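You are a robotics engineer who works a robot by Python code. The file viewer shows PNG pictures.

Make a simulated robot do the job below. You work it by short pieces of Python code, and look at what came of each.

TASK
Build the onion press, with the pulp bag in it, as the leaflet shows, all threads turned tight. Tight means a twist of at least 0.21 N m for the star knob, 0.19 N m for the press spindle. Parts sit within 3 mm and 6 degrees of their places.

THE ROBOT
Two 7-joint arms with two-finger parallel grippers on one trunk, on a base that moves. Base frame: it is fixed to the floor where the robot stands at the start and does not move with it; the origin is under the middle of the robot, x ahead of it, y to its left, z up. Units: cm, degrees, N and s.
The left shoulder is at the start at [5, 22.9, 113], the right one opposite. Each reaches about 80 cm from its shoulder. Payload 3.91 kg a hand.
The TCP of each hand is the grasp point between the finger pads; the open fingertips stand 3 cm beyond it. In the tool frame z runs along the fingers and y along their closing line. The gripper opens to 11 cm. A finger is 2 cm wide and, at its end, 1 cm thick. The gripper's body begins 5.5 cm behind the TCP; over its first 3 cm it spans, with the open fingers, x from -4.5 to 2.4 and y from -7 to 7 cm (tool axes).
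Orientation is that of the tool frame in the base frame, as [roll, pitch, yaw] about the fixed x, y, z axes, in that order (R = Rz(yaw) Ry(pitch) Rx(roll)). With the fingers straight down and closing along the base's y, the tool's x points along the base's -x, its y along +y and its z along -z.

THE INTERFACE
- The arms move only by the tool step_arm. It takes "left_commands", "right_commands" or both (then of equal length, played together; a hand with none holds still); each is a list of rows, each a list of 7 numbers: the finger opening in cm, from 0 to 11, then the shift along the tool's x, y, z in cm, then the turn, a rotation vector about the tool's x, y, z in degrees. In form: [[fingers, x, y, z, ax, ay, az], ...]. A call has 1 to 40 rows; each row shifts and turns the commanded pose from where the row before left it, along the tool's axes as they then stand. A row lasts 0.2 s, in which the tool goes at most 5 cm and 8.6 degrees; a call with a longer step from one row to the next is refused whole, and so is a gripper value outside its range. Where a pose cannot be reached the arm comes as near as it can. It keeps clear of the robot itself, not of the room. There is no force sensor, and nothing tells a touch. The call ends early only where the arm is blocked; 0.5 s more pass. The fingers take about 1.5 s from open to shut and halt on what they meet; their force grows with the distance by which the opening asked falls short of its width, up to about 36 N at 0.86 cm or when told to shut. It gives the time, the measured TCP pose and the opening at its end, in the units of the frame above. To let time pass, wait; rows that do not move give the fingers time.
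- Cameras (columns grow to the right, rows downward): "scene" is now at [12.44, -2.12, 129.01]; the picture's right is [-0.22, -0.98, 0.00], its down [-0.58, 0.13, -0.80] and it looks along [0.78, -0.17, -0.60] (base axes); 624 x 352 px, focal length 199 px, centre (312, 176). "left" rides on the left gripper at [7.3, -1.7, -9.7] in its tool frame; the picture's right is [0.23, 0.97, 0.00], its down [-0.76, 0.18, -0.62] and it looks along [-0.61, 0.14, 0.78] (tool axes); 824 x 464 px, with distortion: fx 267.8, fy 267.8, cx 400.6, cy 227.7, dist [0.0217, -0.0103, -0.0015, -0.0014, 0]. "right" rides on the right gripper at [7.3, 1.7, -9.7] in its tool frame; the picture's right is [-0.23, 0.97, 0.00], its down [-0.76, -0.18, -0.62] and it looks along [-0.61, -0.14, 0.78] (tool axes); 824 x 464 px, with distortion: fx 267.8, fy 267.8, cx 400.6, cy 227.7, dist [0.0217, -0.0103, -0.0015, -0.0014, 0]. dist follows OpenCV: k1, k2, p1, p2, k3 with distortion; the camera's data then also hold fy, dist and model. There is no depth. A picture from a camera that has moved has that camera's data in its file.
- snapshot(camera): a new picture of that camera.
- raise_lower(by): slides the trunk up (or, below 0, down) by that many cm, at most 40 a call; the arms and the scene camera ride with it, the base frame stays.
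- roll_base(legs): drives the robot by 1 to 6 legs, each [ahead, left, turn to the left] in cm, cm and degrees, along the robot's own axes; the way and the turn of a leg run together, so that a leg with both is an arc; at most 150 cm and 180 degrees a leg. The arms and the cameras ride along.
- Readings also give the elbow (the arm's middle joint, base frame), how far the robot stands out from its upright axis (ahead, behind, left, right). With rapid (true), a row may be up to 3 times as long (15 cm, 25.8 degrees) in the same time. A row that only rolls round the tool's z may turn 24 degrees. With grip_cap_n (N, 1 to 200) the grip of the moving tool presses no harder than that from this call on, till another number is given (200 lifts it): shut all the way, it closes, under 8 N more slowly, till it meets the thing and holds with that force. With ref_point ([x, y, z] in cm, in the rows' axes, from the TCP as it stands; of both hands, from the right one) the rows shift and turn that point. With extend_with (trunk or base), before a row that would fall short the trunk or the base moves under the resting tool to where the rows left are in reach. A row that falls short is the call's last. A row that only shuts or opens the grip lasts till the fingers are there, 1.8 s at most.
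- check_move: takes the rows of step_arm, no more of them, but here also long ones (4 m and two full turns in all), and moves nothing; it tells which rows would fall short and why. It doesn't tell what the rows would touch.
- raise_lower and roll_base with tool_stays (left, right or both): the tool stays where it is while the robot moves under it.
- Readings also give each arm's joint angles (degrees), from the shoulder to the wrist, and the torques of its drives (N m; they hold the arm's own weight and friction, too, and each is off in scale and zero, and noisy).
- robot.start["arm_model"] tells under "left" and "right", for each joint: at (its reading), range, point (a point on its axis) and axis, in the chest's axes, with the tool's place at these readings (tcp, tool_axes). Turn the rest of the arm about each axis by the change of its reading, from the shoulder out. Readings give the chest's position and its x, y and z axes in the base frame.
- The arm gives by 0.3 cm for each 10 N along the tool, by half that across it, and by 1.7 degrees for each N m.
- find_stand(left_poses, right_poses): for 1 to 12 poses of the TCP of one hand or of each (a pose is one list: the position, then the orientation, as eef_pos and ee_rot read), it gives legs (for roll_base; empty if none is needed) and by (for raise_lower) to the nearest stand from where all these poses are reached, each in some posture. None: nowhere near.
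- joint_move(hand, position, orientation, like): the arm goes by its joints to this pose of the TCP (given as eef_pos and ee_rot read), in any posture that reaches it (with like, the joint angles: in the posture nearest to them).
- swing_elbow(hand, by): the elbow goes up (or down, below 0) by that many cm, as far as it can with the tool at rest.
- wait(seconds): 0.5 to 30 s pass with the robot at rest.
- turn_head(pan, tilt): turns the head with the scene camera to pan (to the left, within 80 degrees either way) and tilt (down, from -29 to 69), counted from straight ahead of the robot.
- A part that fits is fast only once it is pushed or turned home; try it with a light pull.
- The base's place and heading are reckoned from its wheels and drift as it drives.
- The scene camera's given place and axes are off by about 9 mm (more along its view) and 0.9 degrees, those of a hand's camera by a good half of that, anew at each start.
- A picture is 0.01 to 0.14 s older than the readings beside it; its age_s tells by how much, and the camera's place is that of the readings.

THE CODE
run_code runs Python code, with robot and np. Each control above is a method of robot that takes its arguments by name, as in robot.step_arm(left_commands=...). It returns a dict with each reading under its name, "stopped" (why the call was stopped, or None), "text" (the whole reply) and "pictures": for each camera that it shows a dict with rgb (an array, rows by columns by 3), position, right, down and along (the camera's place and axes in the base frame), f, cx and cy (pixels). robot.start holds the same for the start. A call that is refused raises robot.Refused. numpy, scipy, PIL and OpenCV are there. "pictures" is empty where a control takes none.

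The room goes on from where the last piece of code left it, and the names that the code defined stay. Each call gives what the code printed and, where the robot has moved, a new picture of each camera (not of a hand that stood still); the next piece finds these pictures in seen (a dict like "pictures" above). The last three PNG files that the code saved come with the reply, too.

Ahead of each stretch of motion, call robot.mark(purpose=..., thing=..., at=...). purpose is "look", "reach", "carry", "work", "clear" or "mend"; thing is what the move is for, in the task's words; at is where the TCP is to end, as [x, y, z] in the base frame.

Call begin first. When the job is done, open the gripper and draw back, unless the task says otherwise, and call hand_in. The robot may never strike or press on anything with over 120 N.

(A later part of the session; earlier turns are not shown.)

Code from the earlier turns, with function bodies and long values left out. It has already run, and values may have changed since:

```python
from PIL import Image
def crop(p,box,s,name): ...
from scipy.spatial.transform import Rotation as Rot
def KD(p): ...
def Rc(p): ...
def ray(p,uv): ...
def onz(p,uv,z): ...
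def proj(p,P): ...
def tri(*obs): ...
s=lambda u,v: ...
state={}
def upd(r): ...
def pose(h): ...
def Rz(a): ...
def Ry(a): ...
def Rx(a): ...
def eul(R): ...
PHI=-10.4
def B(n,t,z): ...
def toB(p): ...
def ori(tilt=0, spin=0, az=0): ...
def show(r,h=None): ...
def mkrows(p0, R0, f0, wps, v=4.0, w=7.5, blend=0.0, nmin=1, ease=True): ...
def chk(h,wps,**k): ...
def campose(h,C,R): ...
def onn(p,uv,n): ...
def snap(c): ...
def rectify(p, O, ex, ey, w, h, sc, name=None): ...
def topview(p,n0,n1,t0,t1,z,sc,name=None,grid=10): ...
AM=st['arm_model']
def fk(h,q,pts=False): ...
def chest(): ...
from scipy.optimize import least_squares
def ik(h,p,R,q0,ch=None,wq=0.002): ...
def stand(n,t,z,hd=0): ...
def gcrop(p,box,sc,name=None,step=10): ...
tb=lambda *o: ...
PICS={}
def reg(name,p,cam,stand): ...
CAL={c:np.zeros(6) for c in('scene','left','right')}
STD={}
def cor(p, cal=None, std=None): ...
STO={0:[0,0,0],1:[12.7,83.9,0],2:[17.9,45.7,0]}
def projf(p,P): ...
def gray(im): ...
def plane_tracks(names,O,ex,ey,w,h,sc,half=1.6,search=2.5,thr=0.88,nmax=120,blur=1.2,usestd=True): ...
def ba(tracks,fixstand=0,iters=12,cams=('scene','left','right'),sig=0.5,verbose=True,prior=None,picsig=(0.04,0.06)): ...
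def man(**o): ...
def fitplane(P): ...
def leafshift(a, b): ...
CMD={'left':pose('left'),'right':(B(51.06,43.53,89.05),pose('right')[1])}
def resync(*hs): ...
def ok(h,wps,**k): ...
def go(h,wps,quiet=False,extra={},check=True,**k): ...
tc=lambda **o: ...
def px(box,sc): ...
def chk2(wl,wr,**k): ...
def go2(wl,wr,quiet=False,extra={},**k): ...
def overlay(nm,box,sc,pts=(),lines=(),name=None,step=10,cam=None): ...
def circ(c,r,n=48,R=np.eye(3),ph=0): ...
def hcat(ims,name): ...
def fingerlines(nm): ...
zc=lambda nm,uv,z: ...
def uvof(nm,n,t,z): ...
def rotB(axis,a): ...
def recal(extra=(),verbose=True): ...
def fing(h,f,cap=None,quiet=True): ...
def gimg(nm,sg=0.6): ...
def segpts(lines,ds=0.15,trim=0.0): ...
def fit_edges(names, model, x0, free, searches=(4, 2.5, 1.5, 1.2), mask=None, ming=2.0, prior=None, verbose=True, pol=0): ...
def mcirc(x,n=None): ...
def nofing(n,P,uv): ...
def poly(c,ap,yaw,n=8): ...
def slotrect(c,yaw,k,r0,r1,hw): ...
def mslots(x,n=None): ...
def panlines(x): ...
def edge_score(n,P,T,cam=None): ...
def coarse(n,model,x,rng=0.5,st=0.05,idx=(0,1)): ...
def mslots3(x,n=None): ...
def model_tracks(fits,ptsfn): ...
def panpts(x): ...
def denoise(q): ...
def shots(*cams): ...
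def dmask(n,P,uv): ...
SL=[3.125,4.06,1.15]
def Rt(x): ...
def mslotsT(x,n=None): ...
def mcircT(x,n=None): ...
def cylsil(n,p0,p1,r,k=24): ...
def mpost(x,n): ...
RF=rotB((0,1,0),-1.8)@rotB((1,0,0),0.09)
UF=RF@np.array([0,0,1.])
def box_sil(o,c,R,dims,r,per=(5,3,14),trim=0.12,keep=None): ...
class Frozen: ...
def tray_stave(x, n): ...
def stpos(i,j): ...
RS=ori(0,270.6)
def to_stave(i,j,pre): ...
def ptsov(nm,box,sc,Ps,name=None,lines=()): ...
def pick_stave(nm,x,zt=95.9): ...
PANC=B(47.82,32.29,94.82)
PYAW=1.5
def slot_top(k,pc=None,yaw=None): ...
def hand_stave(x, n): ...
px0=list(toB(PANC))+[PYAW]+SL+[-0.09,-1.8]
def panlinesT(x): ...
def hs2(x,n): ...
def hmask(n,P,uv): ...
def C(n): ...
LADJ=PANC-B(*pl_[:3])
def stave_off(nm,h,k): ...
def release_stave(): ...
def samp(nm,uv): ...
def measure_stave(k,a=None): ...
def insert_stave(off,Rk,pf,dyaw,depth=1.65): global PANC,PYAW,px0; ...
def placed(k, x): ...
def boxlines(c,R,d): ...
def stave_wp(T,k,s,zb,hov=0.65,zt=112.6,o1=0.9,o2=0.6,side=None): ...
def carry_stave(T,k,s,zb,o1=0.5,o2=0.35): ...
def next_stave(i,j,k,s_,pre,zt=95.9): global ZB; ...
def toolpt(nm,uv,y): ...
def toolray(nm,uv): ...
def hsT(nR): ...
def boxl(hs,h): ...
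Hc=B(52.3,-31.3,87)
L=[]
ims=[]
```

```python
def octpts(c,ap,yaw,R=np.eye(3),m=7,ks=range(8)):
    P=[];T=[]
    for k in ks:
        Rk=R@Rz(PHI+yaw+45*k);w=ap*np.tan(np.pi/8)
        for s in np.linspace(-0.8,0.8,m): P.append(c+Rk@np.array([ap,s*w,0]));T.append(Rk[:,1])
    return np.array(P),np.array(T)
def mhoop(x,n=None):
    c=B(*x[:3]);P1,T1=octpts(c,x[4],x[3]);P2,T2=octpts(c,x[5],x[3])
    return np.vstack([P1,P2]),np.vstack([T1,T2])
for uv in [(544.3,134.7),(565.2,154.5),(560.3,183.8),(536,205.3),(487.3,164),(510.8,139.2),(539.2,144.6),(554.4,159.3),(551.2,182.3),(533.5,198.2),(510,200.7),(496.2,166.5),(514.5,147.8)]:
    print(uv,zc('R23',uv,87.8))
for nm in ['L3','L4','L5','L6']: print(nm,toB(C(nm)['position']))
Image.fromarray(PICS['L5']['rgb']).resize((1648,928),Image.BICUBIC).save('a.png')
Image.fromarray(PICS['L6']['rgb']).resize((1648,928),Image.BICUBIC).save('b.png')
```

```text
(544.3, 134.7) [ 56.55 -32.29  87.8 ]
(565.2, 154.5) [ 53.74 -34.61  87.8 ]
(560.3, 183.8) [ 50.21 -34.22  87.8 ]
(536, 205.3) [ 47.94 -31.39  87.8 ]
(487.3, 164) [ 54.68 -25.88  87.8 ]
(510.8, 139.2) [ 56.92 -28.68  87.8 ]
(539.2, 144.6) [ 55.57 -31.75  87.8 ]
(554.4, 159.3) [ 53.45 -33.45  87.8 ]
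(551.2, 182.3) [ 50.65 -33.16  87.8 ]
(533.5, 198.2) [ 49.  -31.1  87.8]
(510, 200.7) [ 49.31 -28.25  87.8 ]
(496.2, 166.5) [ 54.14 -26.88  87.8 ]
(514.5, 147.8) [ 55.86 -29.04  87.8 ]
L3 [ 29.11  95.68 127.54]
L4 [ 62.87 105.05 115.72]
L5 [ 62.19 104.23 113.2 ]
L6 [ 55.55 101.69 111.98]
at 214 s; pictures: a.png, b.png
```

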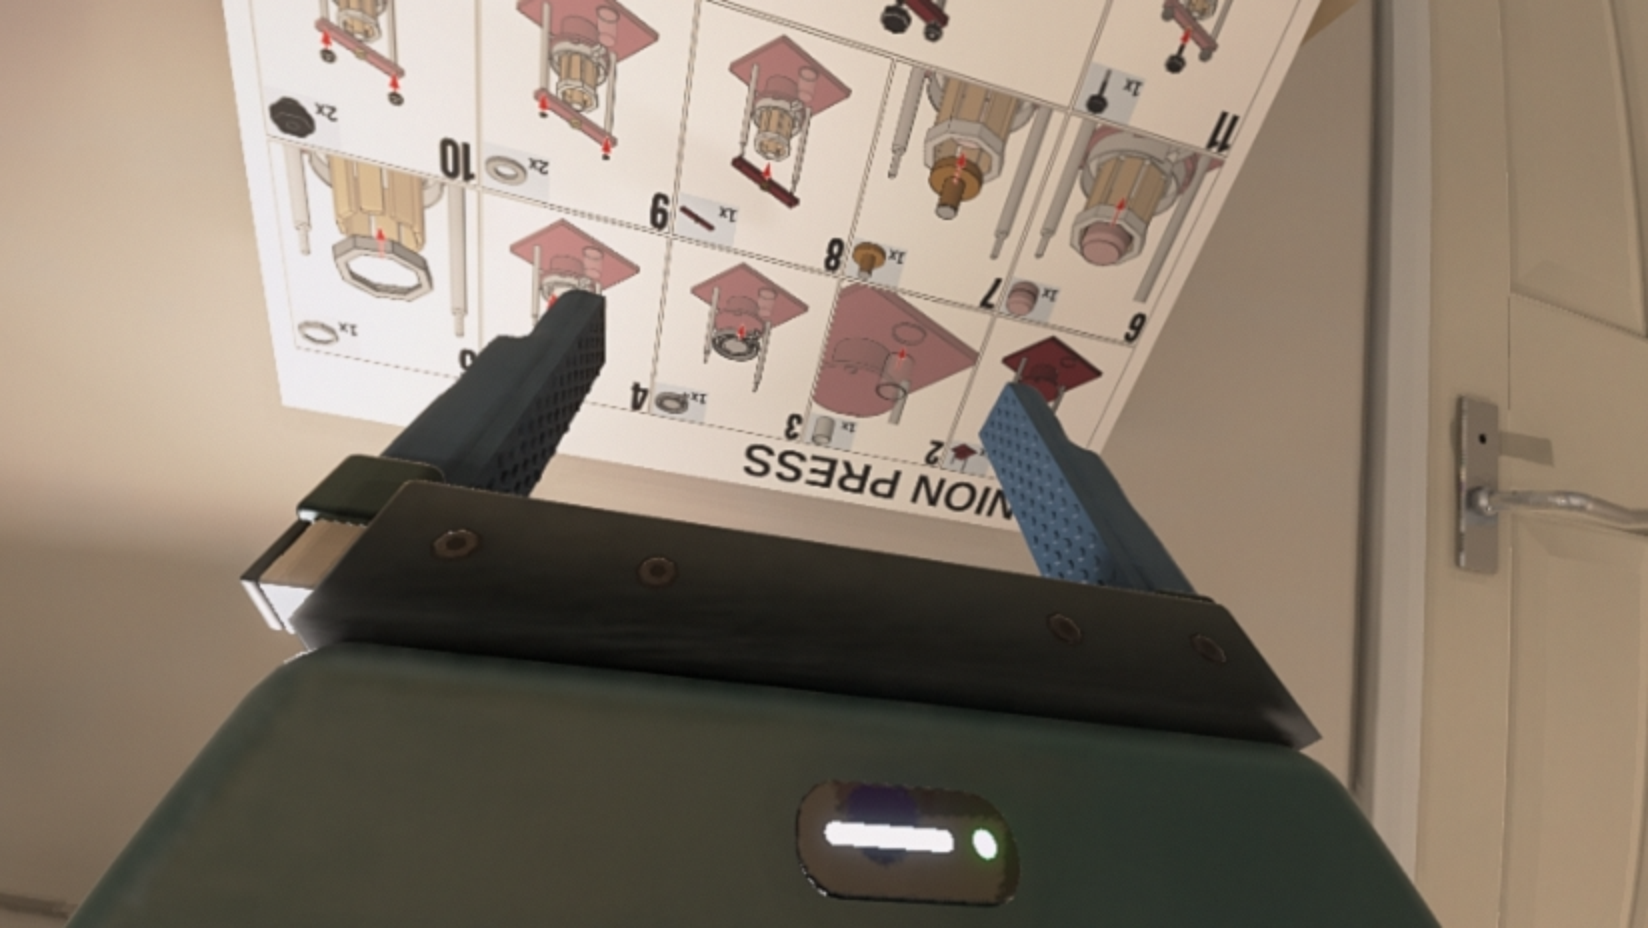

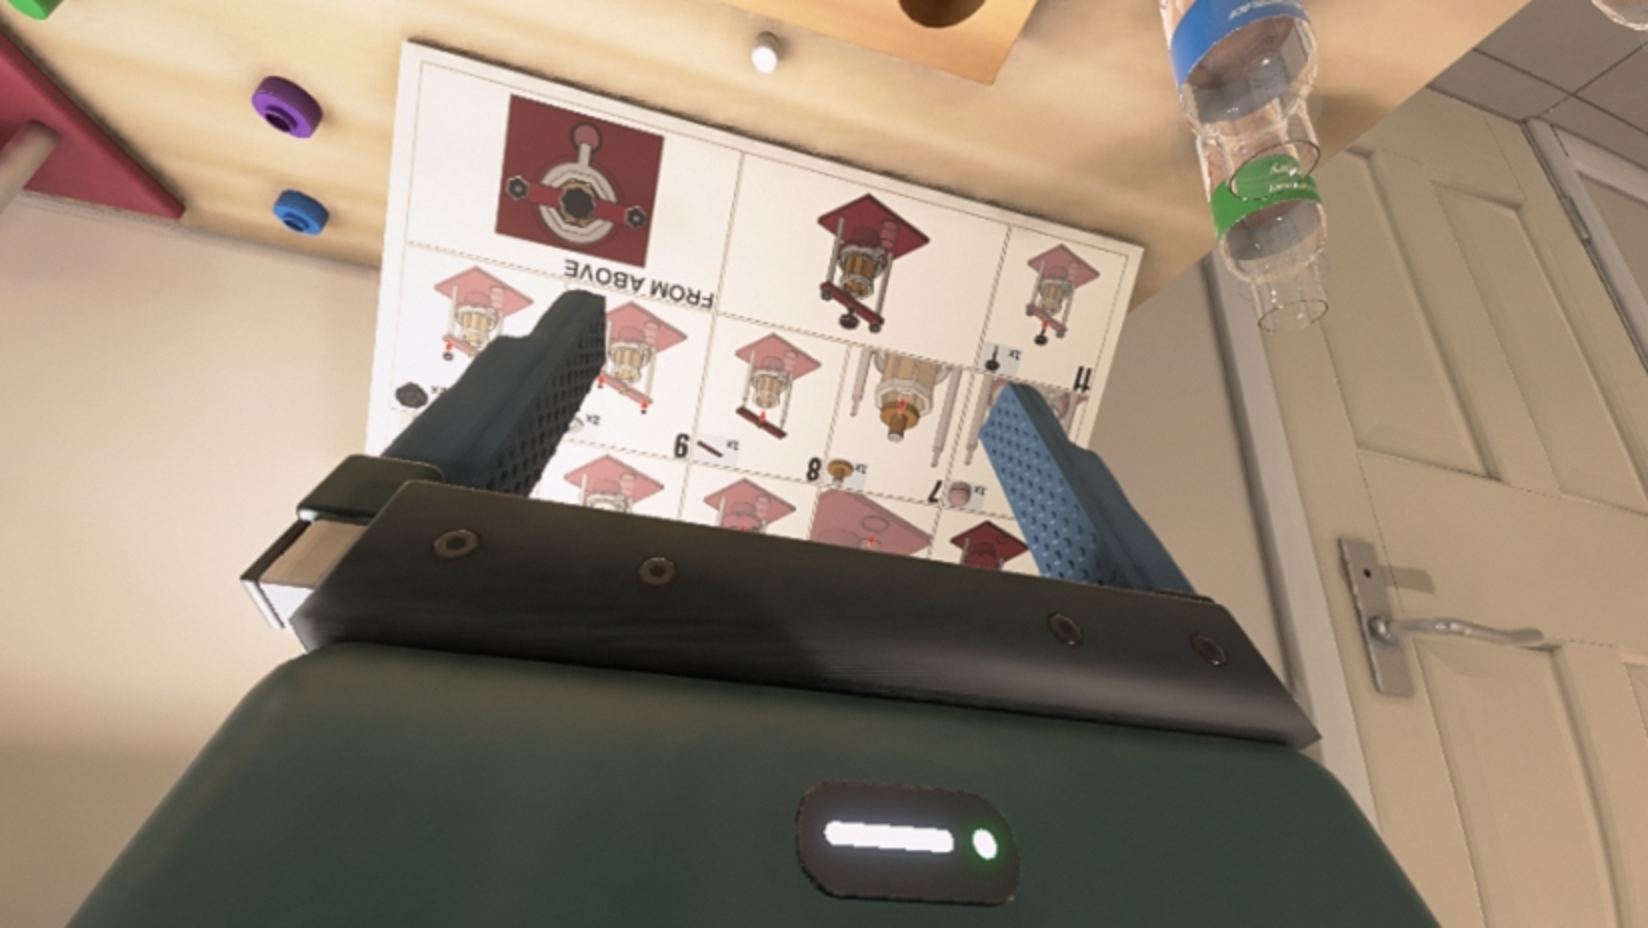

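```python
for z in (87.2,87.5,87.8,88.1):
    print(z,zc('R23',(539.2,144.6),z),zc('R23',(510,200.7),z),zc('R53',(726.5,298.7),z),zc('R53',(730.5,304),z),zc('R52',(713.5,289.3),z),zc('R33',(748,348),z))
hx=[52.45,-30.05,87.8,-5.9,4.35,3.3]
hx=fit_edges(['R23'],mhoop,hx,[0,1,3,4,5],searches=(2,1.5,1.0),mask=lambda n,P,uv:~((uv[:,1]>172)&(uv[:,0]<490+(uv[:,1]-168)*0.62)))
def hl(x,zb=86.0): return [poly(B(*x[:3]),x[4],x[3]),poly(B(*x[:3]),x[5],x[3]),poly(B(x[0],x[1],zb),x[4],x[3])]
ims=[]
for nm in ['R23','R53','R33','S0','R0','R52']:
    c=C(nm);u,v=projf(c,B(*hx[:3]))[0].astype(int);d=np.linalg.norm(c['position']-Hc);r=int(7.5*c['f']/d*(1.5 if nm in('R53','R33','R52') else 0.9))
    ims.append(overlay(nm,(u-r,v-r,u+r,v+r),560/(2*r),lines=hl(hx)))
hcat(ims[:3],'a.png');hcat(ims[3:],'b.png')
```

```text
87.2 [ 55.39 -31.99  87.2 ] [ 49.01 -28.43  87.2 ] [ 55.8  -30.15  87.2 ] [ 55.59 -32.44  87.2 ] [ 55.84 -29.95  87.2 ] [ 49.28 -29.55  87.2 ]
87.5 [ 55.48 -31.87  87.5 ] [ 49.16 -28.34  87.5 ] [ 55.8  -29.41  87.5 ] [ 55.59 -31.67  87.5 ] [ 55.84 -29.27  87.5 ] [ 49.36 -28.53  87.5 ]
87.8 [ 55.57 -31.75  87.8 ] [ 49.31 -28.25  87.8 ] [ 55.8  -28.68  87.8 ] [ 55.59 -30.91  87.8 ] [ 55.84 -28.58  87.8 ] [ 49.43 -27.52  87.8 ]
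88.1 [ 55.66 -31.63  88.1 ] [ 49.46 -28.17  88.1 ] [ 55.8  -27.94  88.1 ] [ 55.6  -30.15  88.1 ] [ 55.84 -27.9   88.1 ] [ 49.51 -26.5   88.1 ]
[ 52.42 -30.02  87.8   -6.03   4.38   3.32] {'R23': (87, 0.13)}
at 214 s; pictures: a.png, b.png
```

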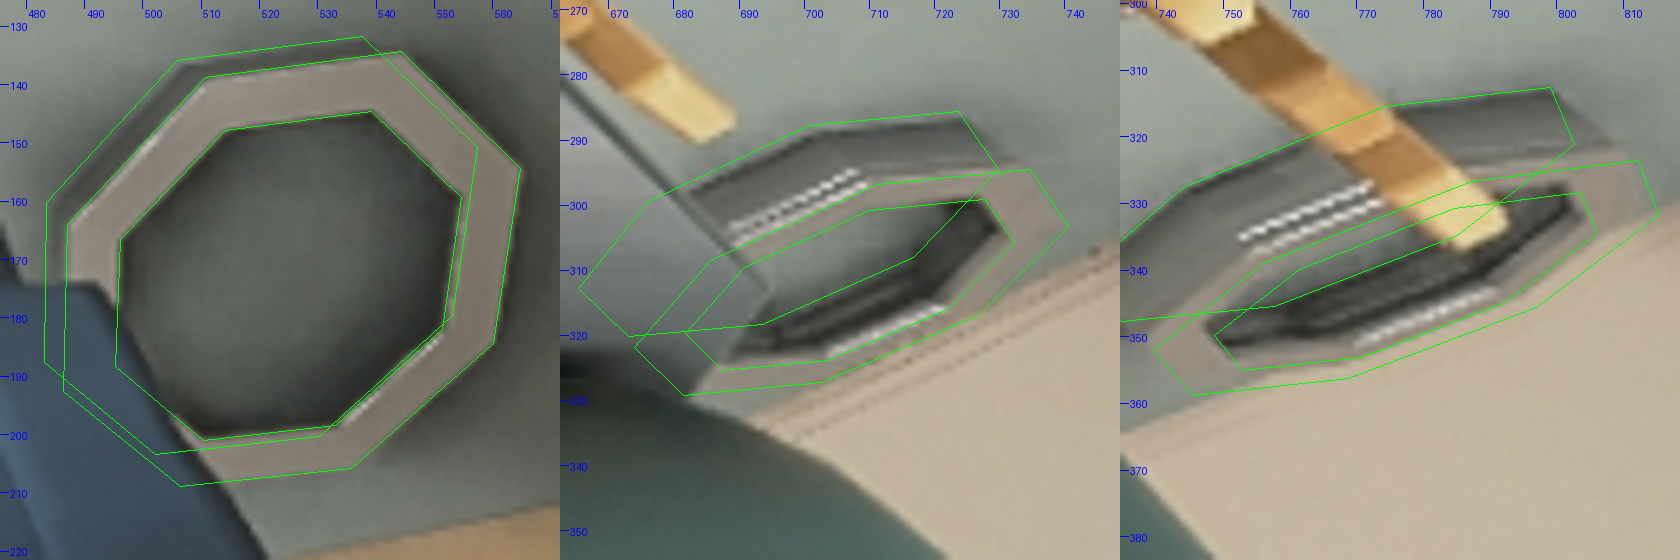

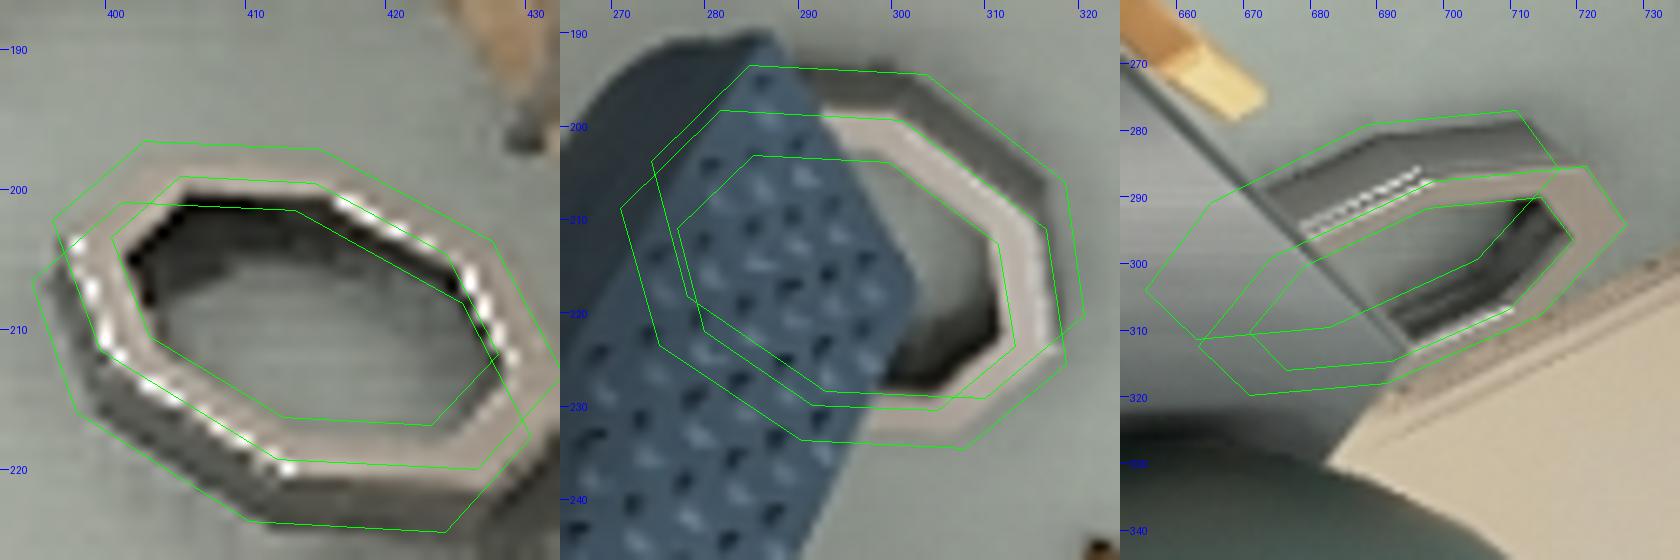

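```python
def simpath(h,wps,q=None,p0=None,R0=None,every=3,pr=True,**k):
    q=np.array(state[h+'_joint angles']) if q is None else np.array(q)
    p,R=(CMD[h] if p0 is None else (p0,R0));rows=mkrows(p,R,0,wps,**k);p=p.copy();out=[]
    for i,r_ in enumerate(rows):
        p=p+R@np.array(r_[1:4]);R=R@Rot.from_rotvec(r_[4:],degrees=True).as_matrix()
        q,e,el,wr=ik(h,p,R,q);out.append((q,e,el,wr))
        if pr and (i%every==0 or i==len(rows)-1): print(i,toB(p).round(1),'q',q.round(0),'e',round(e,2),'el',el.round(1))
    return out
RH=ori(0,264)
wp=[(B(51,31,110),ori(0,300),2),(B(53,15,110),ori(0,280),4),(B(52.3,-15,103),RH,10),(B(52.3,-30.1,95),RH,10.5),(B(52.3,-30.1,89.2),RH,10.5)]
o=simpath('right',wp)
def swivels(h,p,R,q0):
    c,CR=chest();res=[]
    for dq in (-40,-20,0,15,30,45,60):
        q=np.array(q0,float)
        # walk along the null space by biasing joint 1
        pl=CR.T@(p-c);Rl=CR.T@R;rg=np.array(AM[h]['range'],float)
        def f(q):
            T,TR=fk(h,q);return np.concatenate([T-pl,Rot.from_matrix(TR@Rl.T).as_rotvec()*30,[0.1*(q[0]-q0[0]-dq)]])
        s=least_squares(f,np.clip(q,rg[:,0]+.1,rg[:,1]-.1),bounds=(rg[:,0],rg[:,1]));T,TR,P,A=fk(h,s.x,True)
        print(dq,s.x.round(0),round(float(np.linalg.norm(s.fun[:6])),2),'el',toB(c+CR@P[3]).round(1))
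swivels('right',wp[-1][0],RH,o[-1][0])
```

```text
0 [ 50.1  34.1 104.2] q [100. -16. -90.  63. -75.  86. -54.] e 0.0 el [ 44.5   2.9 121.9]
3 [ 51.3  28.6 110. ] q [108. -10. -90.  70. -72.  93. -36.] e 0.0 el [ 44.5  -0.6 126.6]
6 [ 52.8  17.  110. ] q [109.  12. -92.  90. -71.  92. -24.] e 0.0 el [ 45. -12. 127.]
9 [ 52.8   5.6 107.8] q [108.  32. -94. 104. -74.  92. -22.] e 0.0 el [ 42.  -22.5 125.4]
12 [ 52.5  -5.8 105.1] q [107.  52. -97. 112. -78.  92. -28.] e 0.0 el [ 36.  -30.9 122.8]
15 [ 52.3 -17.  101.9] q [ 105.   68. -101.  111.  -84.   91.  -41.] e 0.0 el [ 29.  -36.  120.1]
18 [ 52.3 -27.3  96.5] q [ 100.   78. -105.  103.  -89.   85.  -59.] e 0.0 el [ 24.3 -37.9 118. ]
21 [ 52.3 -30.1  89.2] q [  93.   78. -109.   97.  -91.   74.  -64.] e 0.0 el [ 24.5 -37.8 116.8]
-40 [ 53.  77. -62.  97. -99.  82. -65.] 0.0 el [ 23.6 -37.8 112.5]
-20 [ 73.  78. -86.  97. -95.  78. -65.] 0.0 el [ 24.  -37.9 114.7]
0 [  93.   78. -109.   97.  -91.   74.  -64.] 0.0 el [ 24.5 -37.8 116.8]
15 [ 108.   76. -127.   97.  -88.   70.  -64.] 0.0 el [ 25.1 -37.6 118.6]
30 [ 122.   72. -147.   97.  -82.   63.  -65.] 0.01 el [ 26.2 -37.  121.4]
45 [ 123.   72. -147.   97.  -83.   64.  -65.] 0.33 el [ 25.8 -37.1 121.3]
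60 [ 124.   73. -147.   98.  -83.   65.  -65.] 0.66 el [ 25.5 -37.2 121.2]
at 214 s; pictures: none, as the robot has not moved
```

```python
def allsw(h,p,R,q0,ch=None,zs=(-26,-22,-18,-14,-10,-5,0,5,10,15,20)):
    c,CR=ch if ch is not None else chest();pl=CR.T@(p-c);Rl=CR.T@R;rg=np.array(AM[h]['range'],float)
    out={}
    for seq in ([z for z in zs if z<=0][::-1],[z for z in zs if z>0]):
        q=np.array(q0,float)
        for z in seq:
            def f(x):
                T,TR,P,A=fk(h,x,True);return np.concatenate([T-pl,Rot.from_matrix(TR@Rl.T).as_rotvec()*30,[0.1*(P[3][2]-z)],0.0005*(x-q)])
            s=least_squares(f,np.clip(q,rg[:,0]+.1,rg[:,1]-.1),bounds=(rg[:,0],rg[:,1]));q=s.x;T,TR,P,A=fk(h,q,True)
            out[z]=(q,float(np.linalg.norm(s.fun[:6])),toB(c+CR@P[3]))
    for z in zs: print(z,out[z][0].round(0),round(out[z][1],2),'el',out[z][2].round(1))
    return out
print('hoop');allsw('right',B(52.3,-30.1,89.2),RH,o[-1][0])
print('bag');allsw('right',B(68.6,-33.5,91),RH,o[-1][0])
print('press');_=allsw('right',B(47.5,32.2,103.8),ori(0,272),o[0][0])
```

```text
hoop
-26 [  17.   45.    4.   97. -134.  115.  -82.] 0.07 el [ 24.5 -29.8  96.7]
-22 [  17.   45.    4.   97. -134.  115.  -81.] 0.02 el [ 24.5 -29.9  96.7]
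-18 [  17.   51.   -2.   97. -127.  110.  -77.] 0.0 el [ 23.7 -32.1  99. ]
-14 [  19.   61.  -12.   97. -117.  102.  -71.] 0.0 el [ 23.1 -34.8 103. ]
-10 [  26.   69.  -26.   97. -109.   93.  -68.] 0.0 el [ 23.  -36.5 107. ]
-5 [  49.   77.  -58.   97. -100.   83.  -65.] 0.0 el [ 23.5 -37.7 112. ]
0 [  95.   78. -112.   97.  -91.   73.  -64.] 0.0 el [ 24.6 -37.8 117. ]
5 [ 122.   72. -147.   97.  -82.   63.  -65.] 0.0 el [ 26.2 -37.  121.4]
10 [ 122.   71. -147.   97.  -82.   63.  -65.] 0.03 el [ 26.2 -37.  121.4]
15 [ 122.   71. -147.   97.  -82.   63.  -65.] 0.07 el [ 26.3 -36.9 121.4]
20 [ 122.   71. -147.   97.  -82.   63.  -65.] 0.1 el [ 26.3 -36.9 121.5]
bag
-26 [  60.   29.   -2.   40. -164.  102. -104.] 0.28 el [ 40.6 -22.6 105.2]
-22 [  61.   29.   -2.   39. -164.  102. -104.] 0.21 el [ 40.7 -22.6 105.4]
-18 [  61.   29.   -2.   39. -164.  102. -104.] 0.13 el [ 40.8 -22.5 105.5]
-14 [  61.   29.   -3.   38. -164.  102. -104.] 0.06 el [ 40.9 -22.5 105.7]
-10 [  63.   35.  -23.   38. -143.   99.  -98.] 0.0 el [ 39.9 -24.9 107. ]
-5 [  76.   44.  -73.   38. -102.   87.  -91.] 0.0 el [ 39.1 -28.  112. ]
0 [  92.   43. -119.   38.  -67.   75.  -92.] 0.0 el [ 40.  -27.6 117. ]
5 [ 100.   38. -147.   38.  -42.   68.  -97.] 0.04 el [ 41.1 -25.9 119.7]
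10 [ 100.   38. -147.   39.  -43.   68.  -97.] 0.11 el [ 41.1 -26.  119.8]
15 [ 100.   38. -147.   39.  -43.   68.  -96.] 0.18 el [ 41.  -26.  119.9]
20 [ 101.   38. -147.   40.  -43.   68.  -96.] 0.25 el [ 40.9 -26.1 120. ]
press
-26 [  75.  -21.  -63.   73. -115.  115.   -7.] 0.25 el [ 43.4   4.9 110.5]
-22 [  75.  -21.  -63.   73. -115.  115.   -7.] 0.2 el [ 43.4   4.9 110.6]
-18 [  75.  -21.  -63.   73. -115.  115.   -7.] 0.15 el [ 43.4   4.9 110.7]
-14 [  75.  -21.  -63.   73. -115.  115.   -7.] 0.1 el [ 43.4   4.9 110.7]
-10 [  76.  -21.  -63.   73. -114.  115.   -7.] 0.05 el [ 43.4   4.9 110.8]
-5 [  78.  -20.  -66.   73. -110.  112.   -5.] 0.0 el [ 43.9   4.4 112. ]
0 [ 89. -16. -78.  73. -94. 101.  -3.] 0.0 el [ 45.    2.8 117. ]
5 [100. -15. -90.  73. -80.  91.  -4.] 0.0 el [ 44.7   2.3 122. ]
10 [ 111.  -16. -101.   73.  -66.   80.   -7.] 0.0 el [ 43.2   2.7 127. ]
15 [ 123.  -20. -115.   73.  -46.   69.  -14.] 0.0 el [ 40.    4.6 132. ]
20 [ 129.  -23. -122.   73.  -35.   65.  -20.] 0.06 el [ 37.9   5.9 133.9]
at 214 s; pictures: none, as the robot has not moved
```

```python
c0,CR0=chest()
for dt in (6,8):
    ch=(c0+B(0.5,dt,0)-B(0,0,0),CR0);print('dt',dt)
    for nm,p,R in [('hoop',B(52.3,-30.1,89.2),RH),('hoop hov',B(52.3,-28,97),RH),('bag',B(68.6,-33.5,92),ori(15,244,-30)),('bag0',B(68.6,-33.5,92),ori(0,244,-30)),('washer',B(49.3,-14,89.5),RS),('beam',B(76.2,-3.7,89.3),RS),('knob1',B(73.2,12.4,89.5),RS),('knob2',B(66.8,-15.9,89.5),RS),('plunger',B(64.5,10.4,92),RS),('lpost',B(47.1,41.1,112),RS),('rpost',B(47.4,23.5,112),RS),('spindle top',B(47.2,32.2,118),RS)]:
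        q,e,el,wr=ik('right',p,R,[100,40,-95,90,-80,85,-30],ch=ch);print('  ',nm,q.round(0),round(e,2),el.round(1))
print(STO)
```

```text
dt 6
   hoop [  89.   81. -105.   89.  -90.   74.  -76.] 0.0 [ 23.5 -32.2 116.4]
   hoop hov [  97.   83. -100.   94.  -89.   87.  -72.] 0.0 [ 22.6 -32.4 117.4]
   bag [  88.   57. -102.   53.  -90.   65.  -66.] 0.0 [ 35.1 -26.7 116. ]
   bag0 [ 84.  36. -96.   8. -81.  84. -91.] 0.14 [ 42.7 -18.1 114. ]
   washer [  90.   76. -107.  115.  -97.   75.  -50.] 0.0 [ 26.2 -31.5 116.4]
   beam [ 83.  14. -99.  24. -83.  80. -80.] 0.01 [ 46.7  -7.2 113.2]
   knob1 [  85.    4. -100.   36.  -85.   80.  -58.] 0.0 [ 47.3  -1.9 113.7]
   knob2 [  87.   48. -102.   67.  -86.   76.  -71.] 0.0 [ 38.6 -23.6 115.5]
   plunger [  90.   24. -101.   78.  -88.   79.  -36.] 0.0 [ 45.6 -12.3 116.6]
   lpost [112. -22. -87.  60. -69.  95.  -7.] 0.0 [ 42.2  11.6 127.7]
   rpost [113.  12. -89.  99. -67.  92.  -2.] 0.0 [ 44.6  -6.4 129.2]
   spindle top [119.  -5. -85.  77. -62.  98.  -5.] 0.0 [ 43.2   2.8 131.9]
dt 8
   hoop [  89.   81. -105.   85.  -89.   74.  -80.] 0.0 [ 23.4 -30.3 116.4]
   hoop hov [  97.   83. -100.   91.  -89.   87.  -75.] 0.0 [ 22.4 -30.5 117.4]
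   bag [  87.   56. -101.   47.  -88.   65.  -71.] 0.0 [ 35.5 -24.4 115.7]
   bag0 [ 84.  37. -96.   8. -81.  83. -93.] 1.03 [ 42.4 -16.7 114. ]
   washer [  90.   78. -106.  114.  -97.   75.  -54.] 0.0 [ 25.  -29.8 116.5]
   beam [ 83.  15. -98.  23. -83.  80. -82.] 0.01 [ 46.6  -5.9 113.2]
   knob1 [  85.    7. -100.   39.  -85.   79.  -58.] 0.0 [ 47.2  -1.7 113.9]
   knob2 [  87.   49. -102.   65.  -86.   76.  -75.] 0.0 [ 38.2 -22.  115.4]
   plunger [  90.   27. -101.   79.  -88.   79.  -38.] 0.0 [ 45.1 -11.8 116.7]
   lpost [112. -17. -88.  67. -69.  94.  -5.] 0.0 [ 43.   11.5 128.1]
   rpost [113.  16. -89. 102. -66.  92.  -3.] 0.0 [ 44.3  -6.3 129.1]
   spindle top [119.  -1. -85.  81. -62.  98.  -5.] 0.0 [ 43.4   2.8 132.1]
{0: [0, 0, 0], 1: [12.7, 83.9, 0], 2: [17.9, 45.7, 0], 3: [20.13, 45.93, 0], 4: [8.06, 6.44, 0], 5: [-1.67, 31.46, 0], 6: [13.22, 12.77, 0]}
at 214 s; pictures: none, as the robot has not moved
```

```python
p,R=CMD['right'];robot.mark(purpose="clear",thing="stave",at=list(B(51.5,28.5,110)))
fing('right',1.6)
go('right',[(p+UF*2.6,R,1.6),(p+UF*4.6+B(0,-0.5,0),RF@ori(0,315)@Ry(6),1.9),(B(51.5,28.5,110),ori(0,298),3.0)],v=2.5,blend=1)
a=shots('right','left','scene');PICS[a[1]]['adj']=LADJ
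u,v=projf(C(a[0]),PANC+UF*5)[0].astype(int);gcrop(PICS[a[0]],(u-90,v-85,u+90,v+85),6,'a.png');gcrop(PICS[a[1]],(330,50,470,190),7,'b.png')
```

```text
gap 1.6 t 214.2 None
t 216.4 stopped None
right pos [56.04, 18.58, 109.86] B [ 51.77  28.39 109.86] rot [-179.9, 0.1, 107.2] gap 2.98 q [108.8, -9.6, -91.1, 69.4, -71.2, 92.7, -37.9] tau [11.68, 3.47, 4.71, -1.14, -0.01, -0.07, 0.0] elbowB [ 44.56  -0.49 126.88]
  err B [ 0.27 -0.11 -0.14] [ 0.1 -0.1  0.4]
shots ['R62', 'L62', 'S62']
at 216 s; pictures: scene, right, a.png, b.png
```

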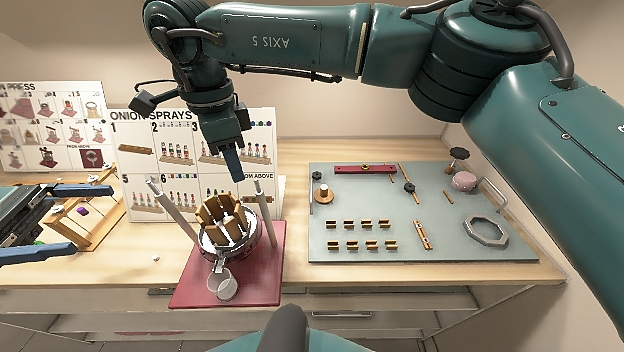

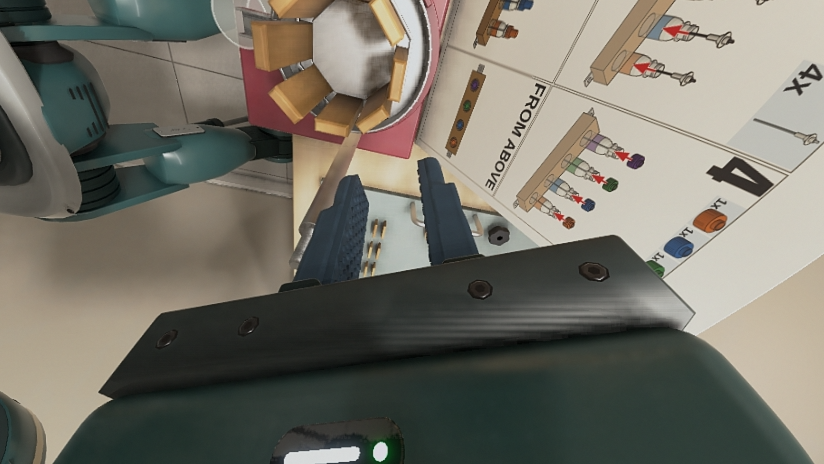

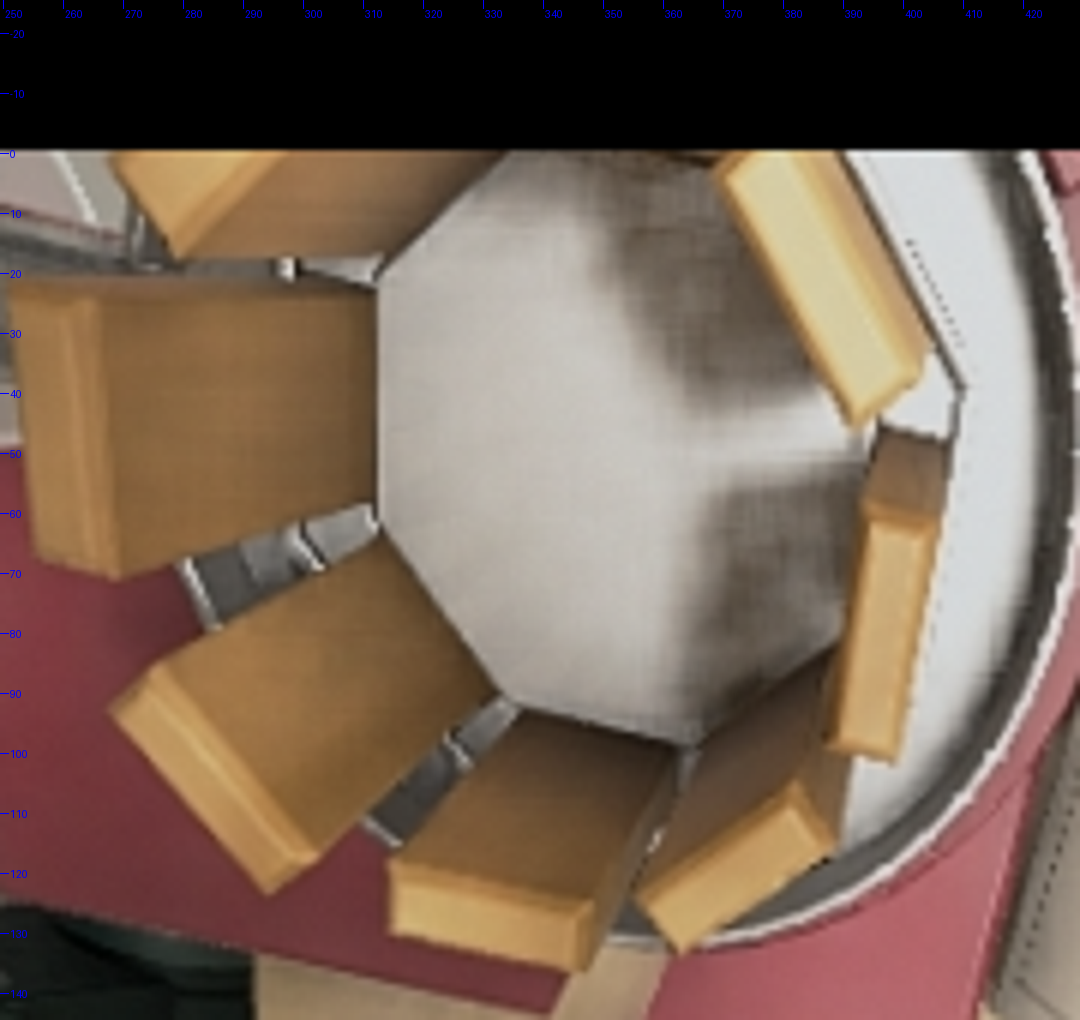

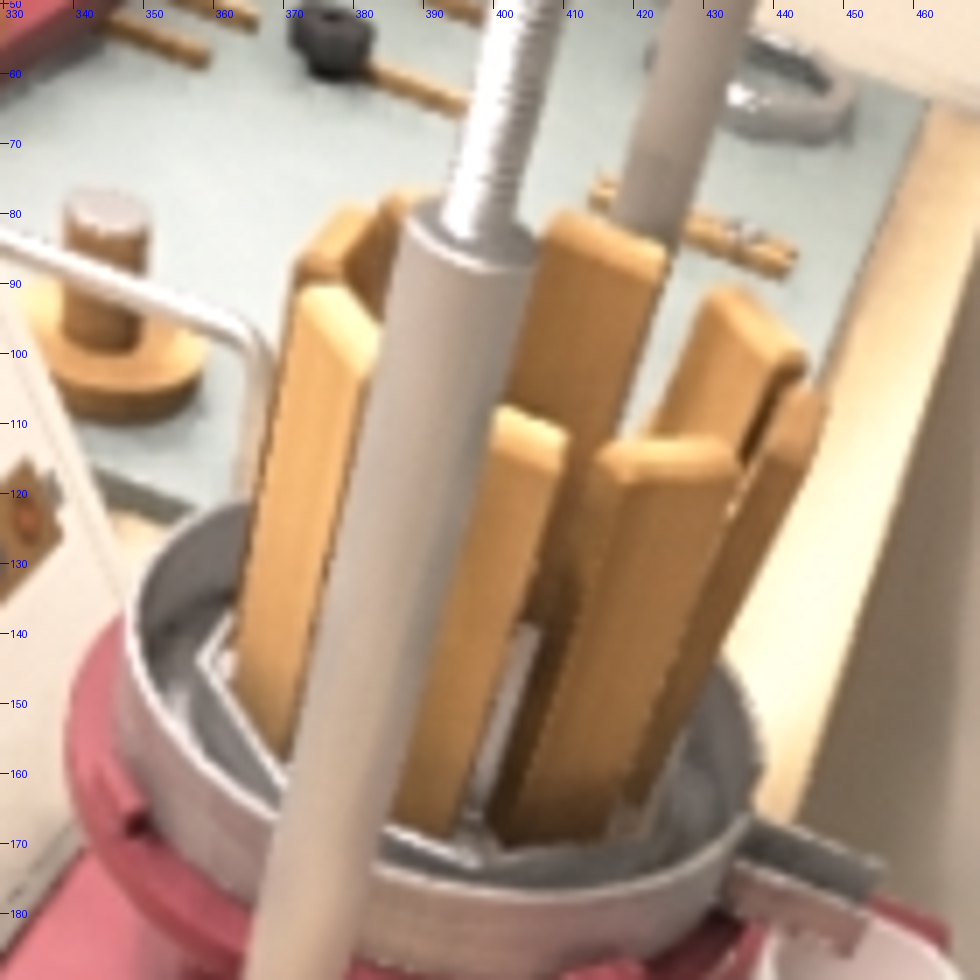

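```python
def toprect(k,dr=0,dt=0,z=6.95,pc=None,yaw=None,w=2.17,th=0.8):
    Rk=RF@Rz(PHI+(PYAW if yaw is None else yaw)+45*k);c=(PANC if pc is None else pc)
    return np.array([c+Rk@np.array([3.59+dr+a*th/2,dt+b*w/2,z]) for a,b in[(-1,-1),(1,-1),(1,1),(-1,1),(-1,-1)]])
def plateau(x,n=None): return octpts(B(*x[:3]),3.15,x[3],RF,ks=[3,4,5,6,7])
print(toB(PANC),PYAW)
xp=fit_edges(['R62'],plateau,[47.75,32.2,94.82,2.0],[0,1],searches=(3,1.5,1.0))
pc=B(*xp[:3])
overlay('R62',(240,0,430,150),7,lines=[toprect(k,pc=pc,z=6.8) for k in range(8)]+[circ(pc,3.15/np.cos(np.pi/8),8,RF@Rz(PHI+2.0),22.5)],name='a.png')
overlay('L62',(350,65,460,180),9,lines=[toprect(k,z=6.8) for k in range(8)]+panlinesT(px0)[8:9],name='b.png')
```

```text
[47.72 32.26 94.82] 1.9878585412339298
[47.76 32.27 94.82  2.  ] {'R62': (32, 0.15)}
at 216 s; pictures: a.png, b.png
```

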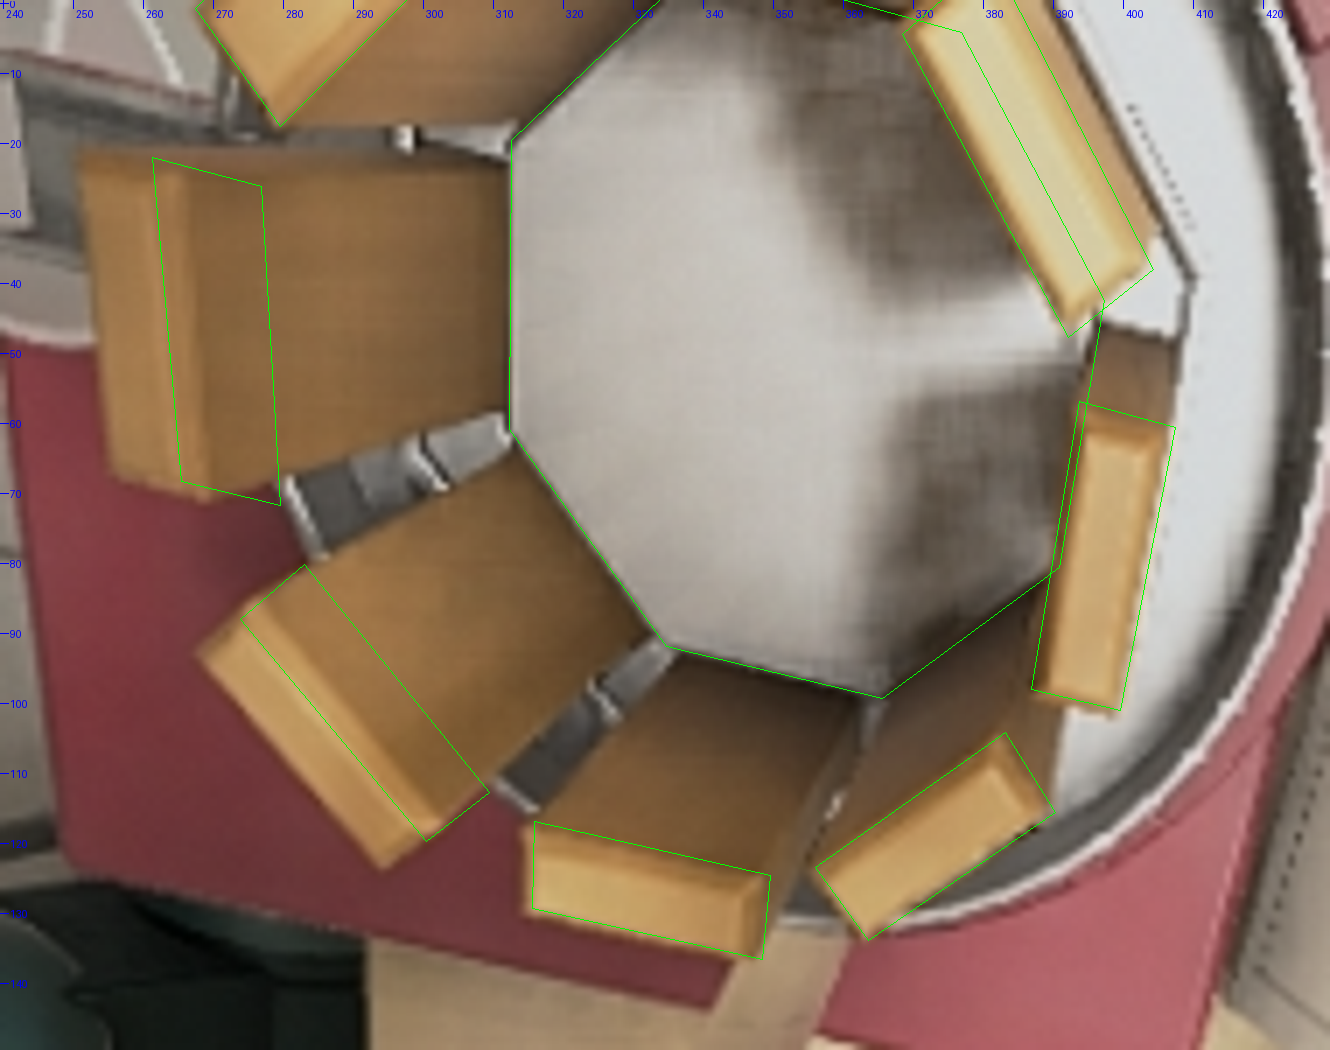

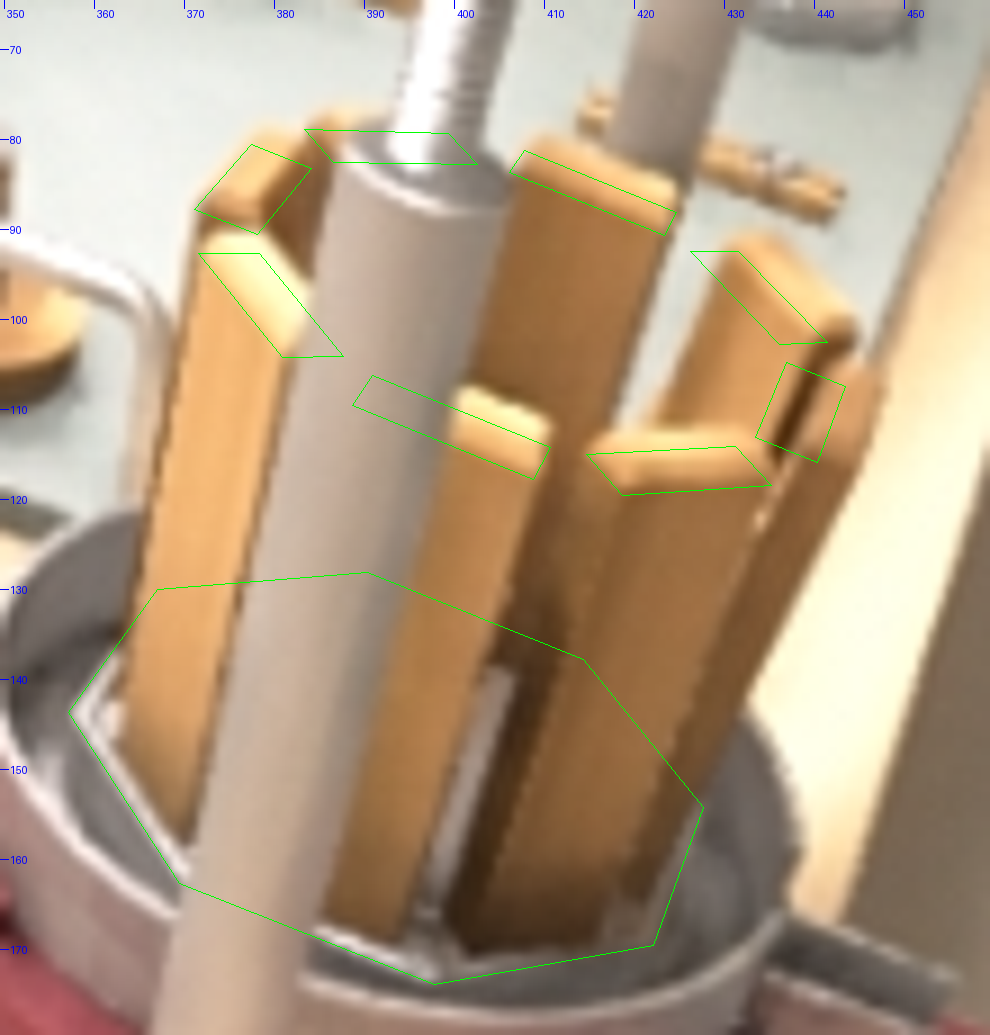

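```python
robot.mark(purpose="reach",thing="hoop",at=list(B(52.3,-30.1,89.2)))
pr0=pose('right');pl0=pose('left')
r=upd(robot.roll_base(legs=[[0,8,0]],tool_stays='both'));print(r['text'][:300]);show(r)
print(state['robot x, y, heading'],state['stands out'],state['chest position'])
print(toB(pose('right')[0]-pr0[0]),toB(pose('left')[0]-pl0[0]))
print(STD,CAL)
```

```text
time: 218.5
left_eef_pos: [51.46, 44.6, 105.67]
left_ee_rot: [179.9, -78.2, -85.1]
left_finger_gap: 10.85
left_joint angles: [130.9, 112.8, -134.6, 118.6, -29.8, 65.0, -82.2]
left_joint torques: [3.28, -6.27, 6.31, 2.29, 0.96, -0.09, -0.15]
left_elbow: [21.02, 72.22, 109.17]
right_eef_pos: [55.99, 1
t 218.5 stopped None
left pos [51.46, 44.6, 105.67] B [ 42.56  53.16 105.67] rot [179.9, -78.2, -85.1] gap 10.85 q [130.9, 112.8, -134.6, 118.6, -29.8, 65.0, -82.2] tau [3.28, -6.27, 6.31, 2.29, 0.96, -0.09, -0.15] elbowB [  7.64  74.83 109.17]
right pos [55.99, 18.75, 109.95] B [ 51.69  28.55 109.95] rot [-180.0, 0.1, 107.4] gap 2.98 q [108.7, 5.7, -90.9, 86.2, -71.5, 92.2, -36.5] tau [11.61, 1.56, 4.83, -1.7, 0.04, 0.06, -0.03] elbowB [ 45.23  -0.94 127.27]
[14.4, 20.57, -9.9] [47.2, 29.5, 58.2, 29.5] [14.56, 20.55, 117.24]
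[-0.08  0.16  0.09] [-0.07  0.17  0.08]
{0: array([0.76, 0.01, 0.9 ]), 1: array([-0.64,  0.17,  0.64]), 2: array([-0.13,  0.29,  0.48]), 3: array([-0.16,  0.3 ,  0.54]), 4: array([0.06, 0.19, 0.38]), 5: array([-0.01,  0.02,  0.06])} {'scene': array([ 1.23, -0.07,  0.72, -0.41, -0.09,  0.49]), 'left': array([-0.31,  0.28, -0.55, -0.11,  0.38,  0.17]), 'right': array([0.42, 0.37, 0.18, 0.22, 0.36, 0.68])}
at 219 s; pictures: scene
```

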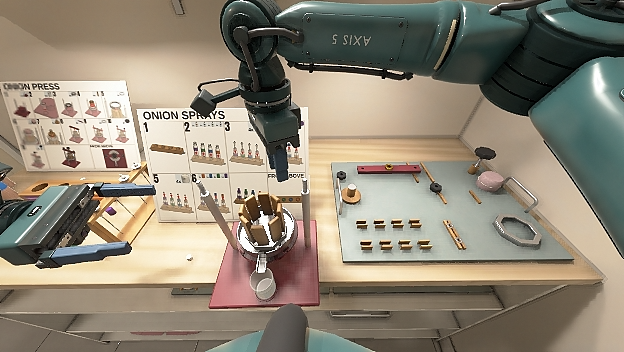

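```python
STAND=7;STO[7]=[14.4,20.57,0];resync()
a=shots('right','left','scene');print(a)
xp2=fit_edges([a[0]],plateau,coarse(a[0],plateau,xp,0.5),[0,1,3],searches=(1.5,1.0))
xp1=fit_edges(['R62'],plateau,xp,[0,1,3],searches=(1.5,1.0))
import cv2
def flow(n1,n2,box):
    g1=cv2.cvtColor(PICS[n1]['rgb'],cv2.COLOR_RGB2GRAY);g2=cv2.cvtColor(PICS[n2]['rgb'],cv2.COLOR_RGB2GRAY)
    mk=np.zeros_like(g1);mk[box[1]:box[3],box[0]:box[2]]=255
    p1=cv2.goodFeaturesToTrack(g1,80,0.02,6,mask=mk);p2,st,er=cv2.calcOpticalFlowPyrLK(g1,g2,p1,None,winSize=(15,15))
    return p1[st[:,0]==1,0],p2[st[:,0]==1,0]
for n1,n2,box in [('R62',a[0],(260,5,420,140)),('R62',a[0],(480,20,760,220)),('L62',a[1],(340,70,450,190)),('L62',a[1],(310,10,400,65))]:
    p1,p2=flow(n1,n2,box);z=100 if box[0] in(260,340) else (95 if box[0]==480 else 87)
    P=np.array([B(*zc(n1,uv,z)) for uv in p1]);print(n1,'obs',np.median(p2-p1,0),'pred',np.median(projf(C(n2),P)-p1,0))
```

```text
shots ['R63', 'L63', 'S63']
['R63', 'L63', 'S63']
[47.65 32.3  94.82  2.17] {'R63': (31, 0.11)}
[47.76 32.28 94.82  2.26] {'R62': (32, 0.14)}
R62 obs [-0.83  1.55] pred [0.16 2.13]
R62 obs [-2.03  1.57] pred [-1.6   2.02]
L62 obs [ 0.49 -0.49] pred [ 0.19 -0.96]
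L62 obs [ 0.29 -0.15] pred [0.54 0.23]
at 219 s; pictures: none, as the robot has not moved
```

```python
PANC=B(47.67,32.28,94.82);px0=list(toB(PANC))+[PYAW]+SL+[-0.09,-1.8]
wp=[(B(53,16,110),ori(0,285),4),(B(52.5,-12,104),ori(0,268),9),(B(52.3,-28.5,96),RH,10.8),(B(52.3,-30.1,92.3),RH,10.8)]
o=simpath('right',wp,every=4)
robot.mark(purpose="reach",thing="hoop",at=list(B(52.3,-30.1,89.2)))
go('right',wp,blend=1);print(state['stands out'])
a=shots('right');nR=a[0]
hx=[52.3,-30.12,87.5,-6.0,4.42,3.35]
u,v=projf(C(nR),B(*hx[:3]))[0].astype(int)
overlay(nR,(u-120,v-110,u+120,v+110),5,lines=hl(hx),name='a.png')
```

```text
0 [ 51.9  26.8 110. ] q [109.   9. -91.  89. -71.  92. -35.] e 0.0 el [ 45.2  -2.4 127.2]
4 [ 52.9  12.2 109.2] q [109.  34. -94. 104. -73.  93. -32.] e 0.0 el [ 41.3 -15.4 126. ]
8 [ 52.7  -2.8 106. ] q [108.  59. -98. 111. -79.  94. -41.] e 0.0 el [ 33.  -25.4 122.5]
12 [ 52.4 -17.3 101.4] q [ 105.   77. -101.  104.  -86.   92.  -59.] e 0.0 el [ 25.  -29.6 119.2]
16 [ 52.3 -29.4  93.9] q [  98.   82. -107.   87.  -88.   81.  -78.] e 0.0 el [ 22.6 -30.3 117.5]
17 [ 52.3 -30.1  92.3] q [  96.   81. -108.   85.  -88.   78.  -80.] e 0.0 el [ 22.8 -30.3 117.3]
t 222.7 stopped None
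right pos [45.99, -38.95, 92.34] B [ 52.27 -30.01  92.34] rot [180.0, -0.2, 73.6] gap 10.74 q [91.2, 81.3, -102.8, 84.8, -88.6, 78.3, -79.9] tau [6.85, 0.08, 5.0, 0.57, -0.1, -0.13, 0.02] elbowB [ 22.98 -30.05 117.15]
  err B [-0.03  0.09  0.04] [-0.   0.2  0. ]
[48.1, 29.5, 58.2, 59.0]
shots ['R64']
at 223 s; pictures: scene, right, a.png
```

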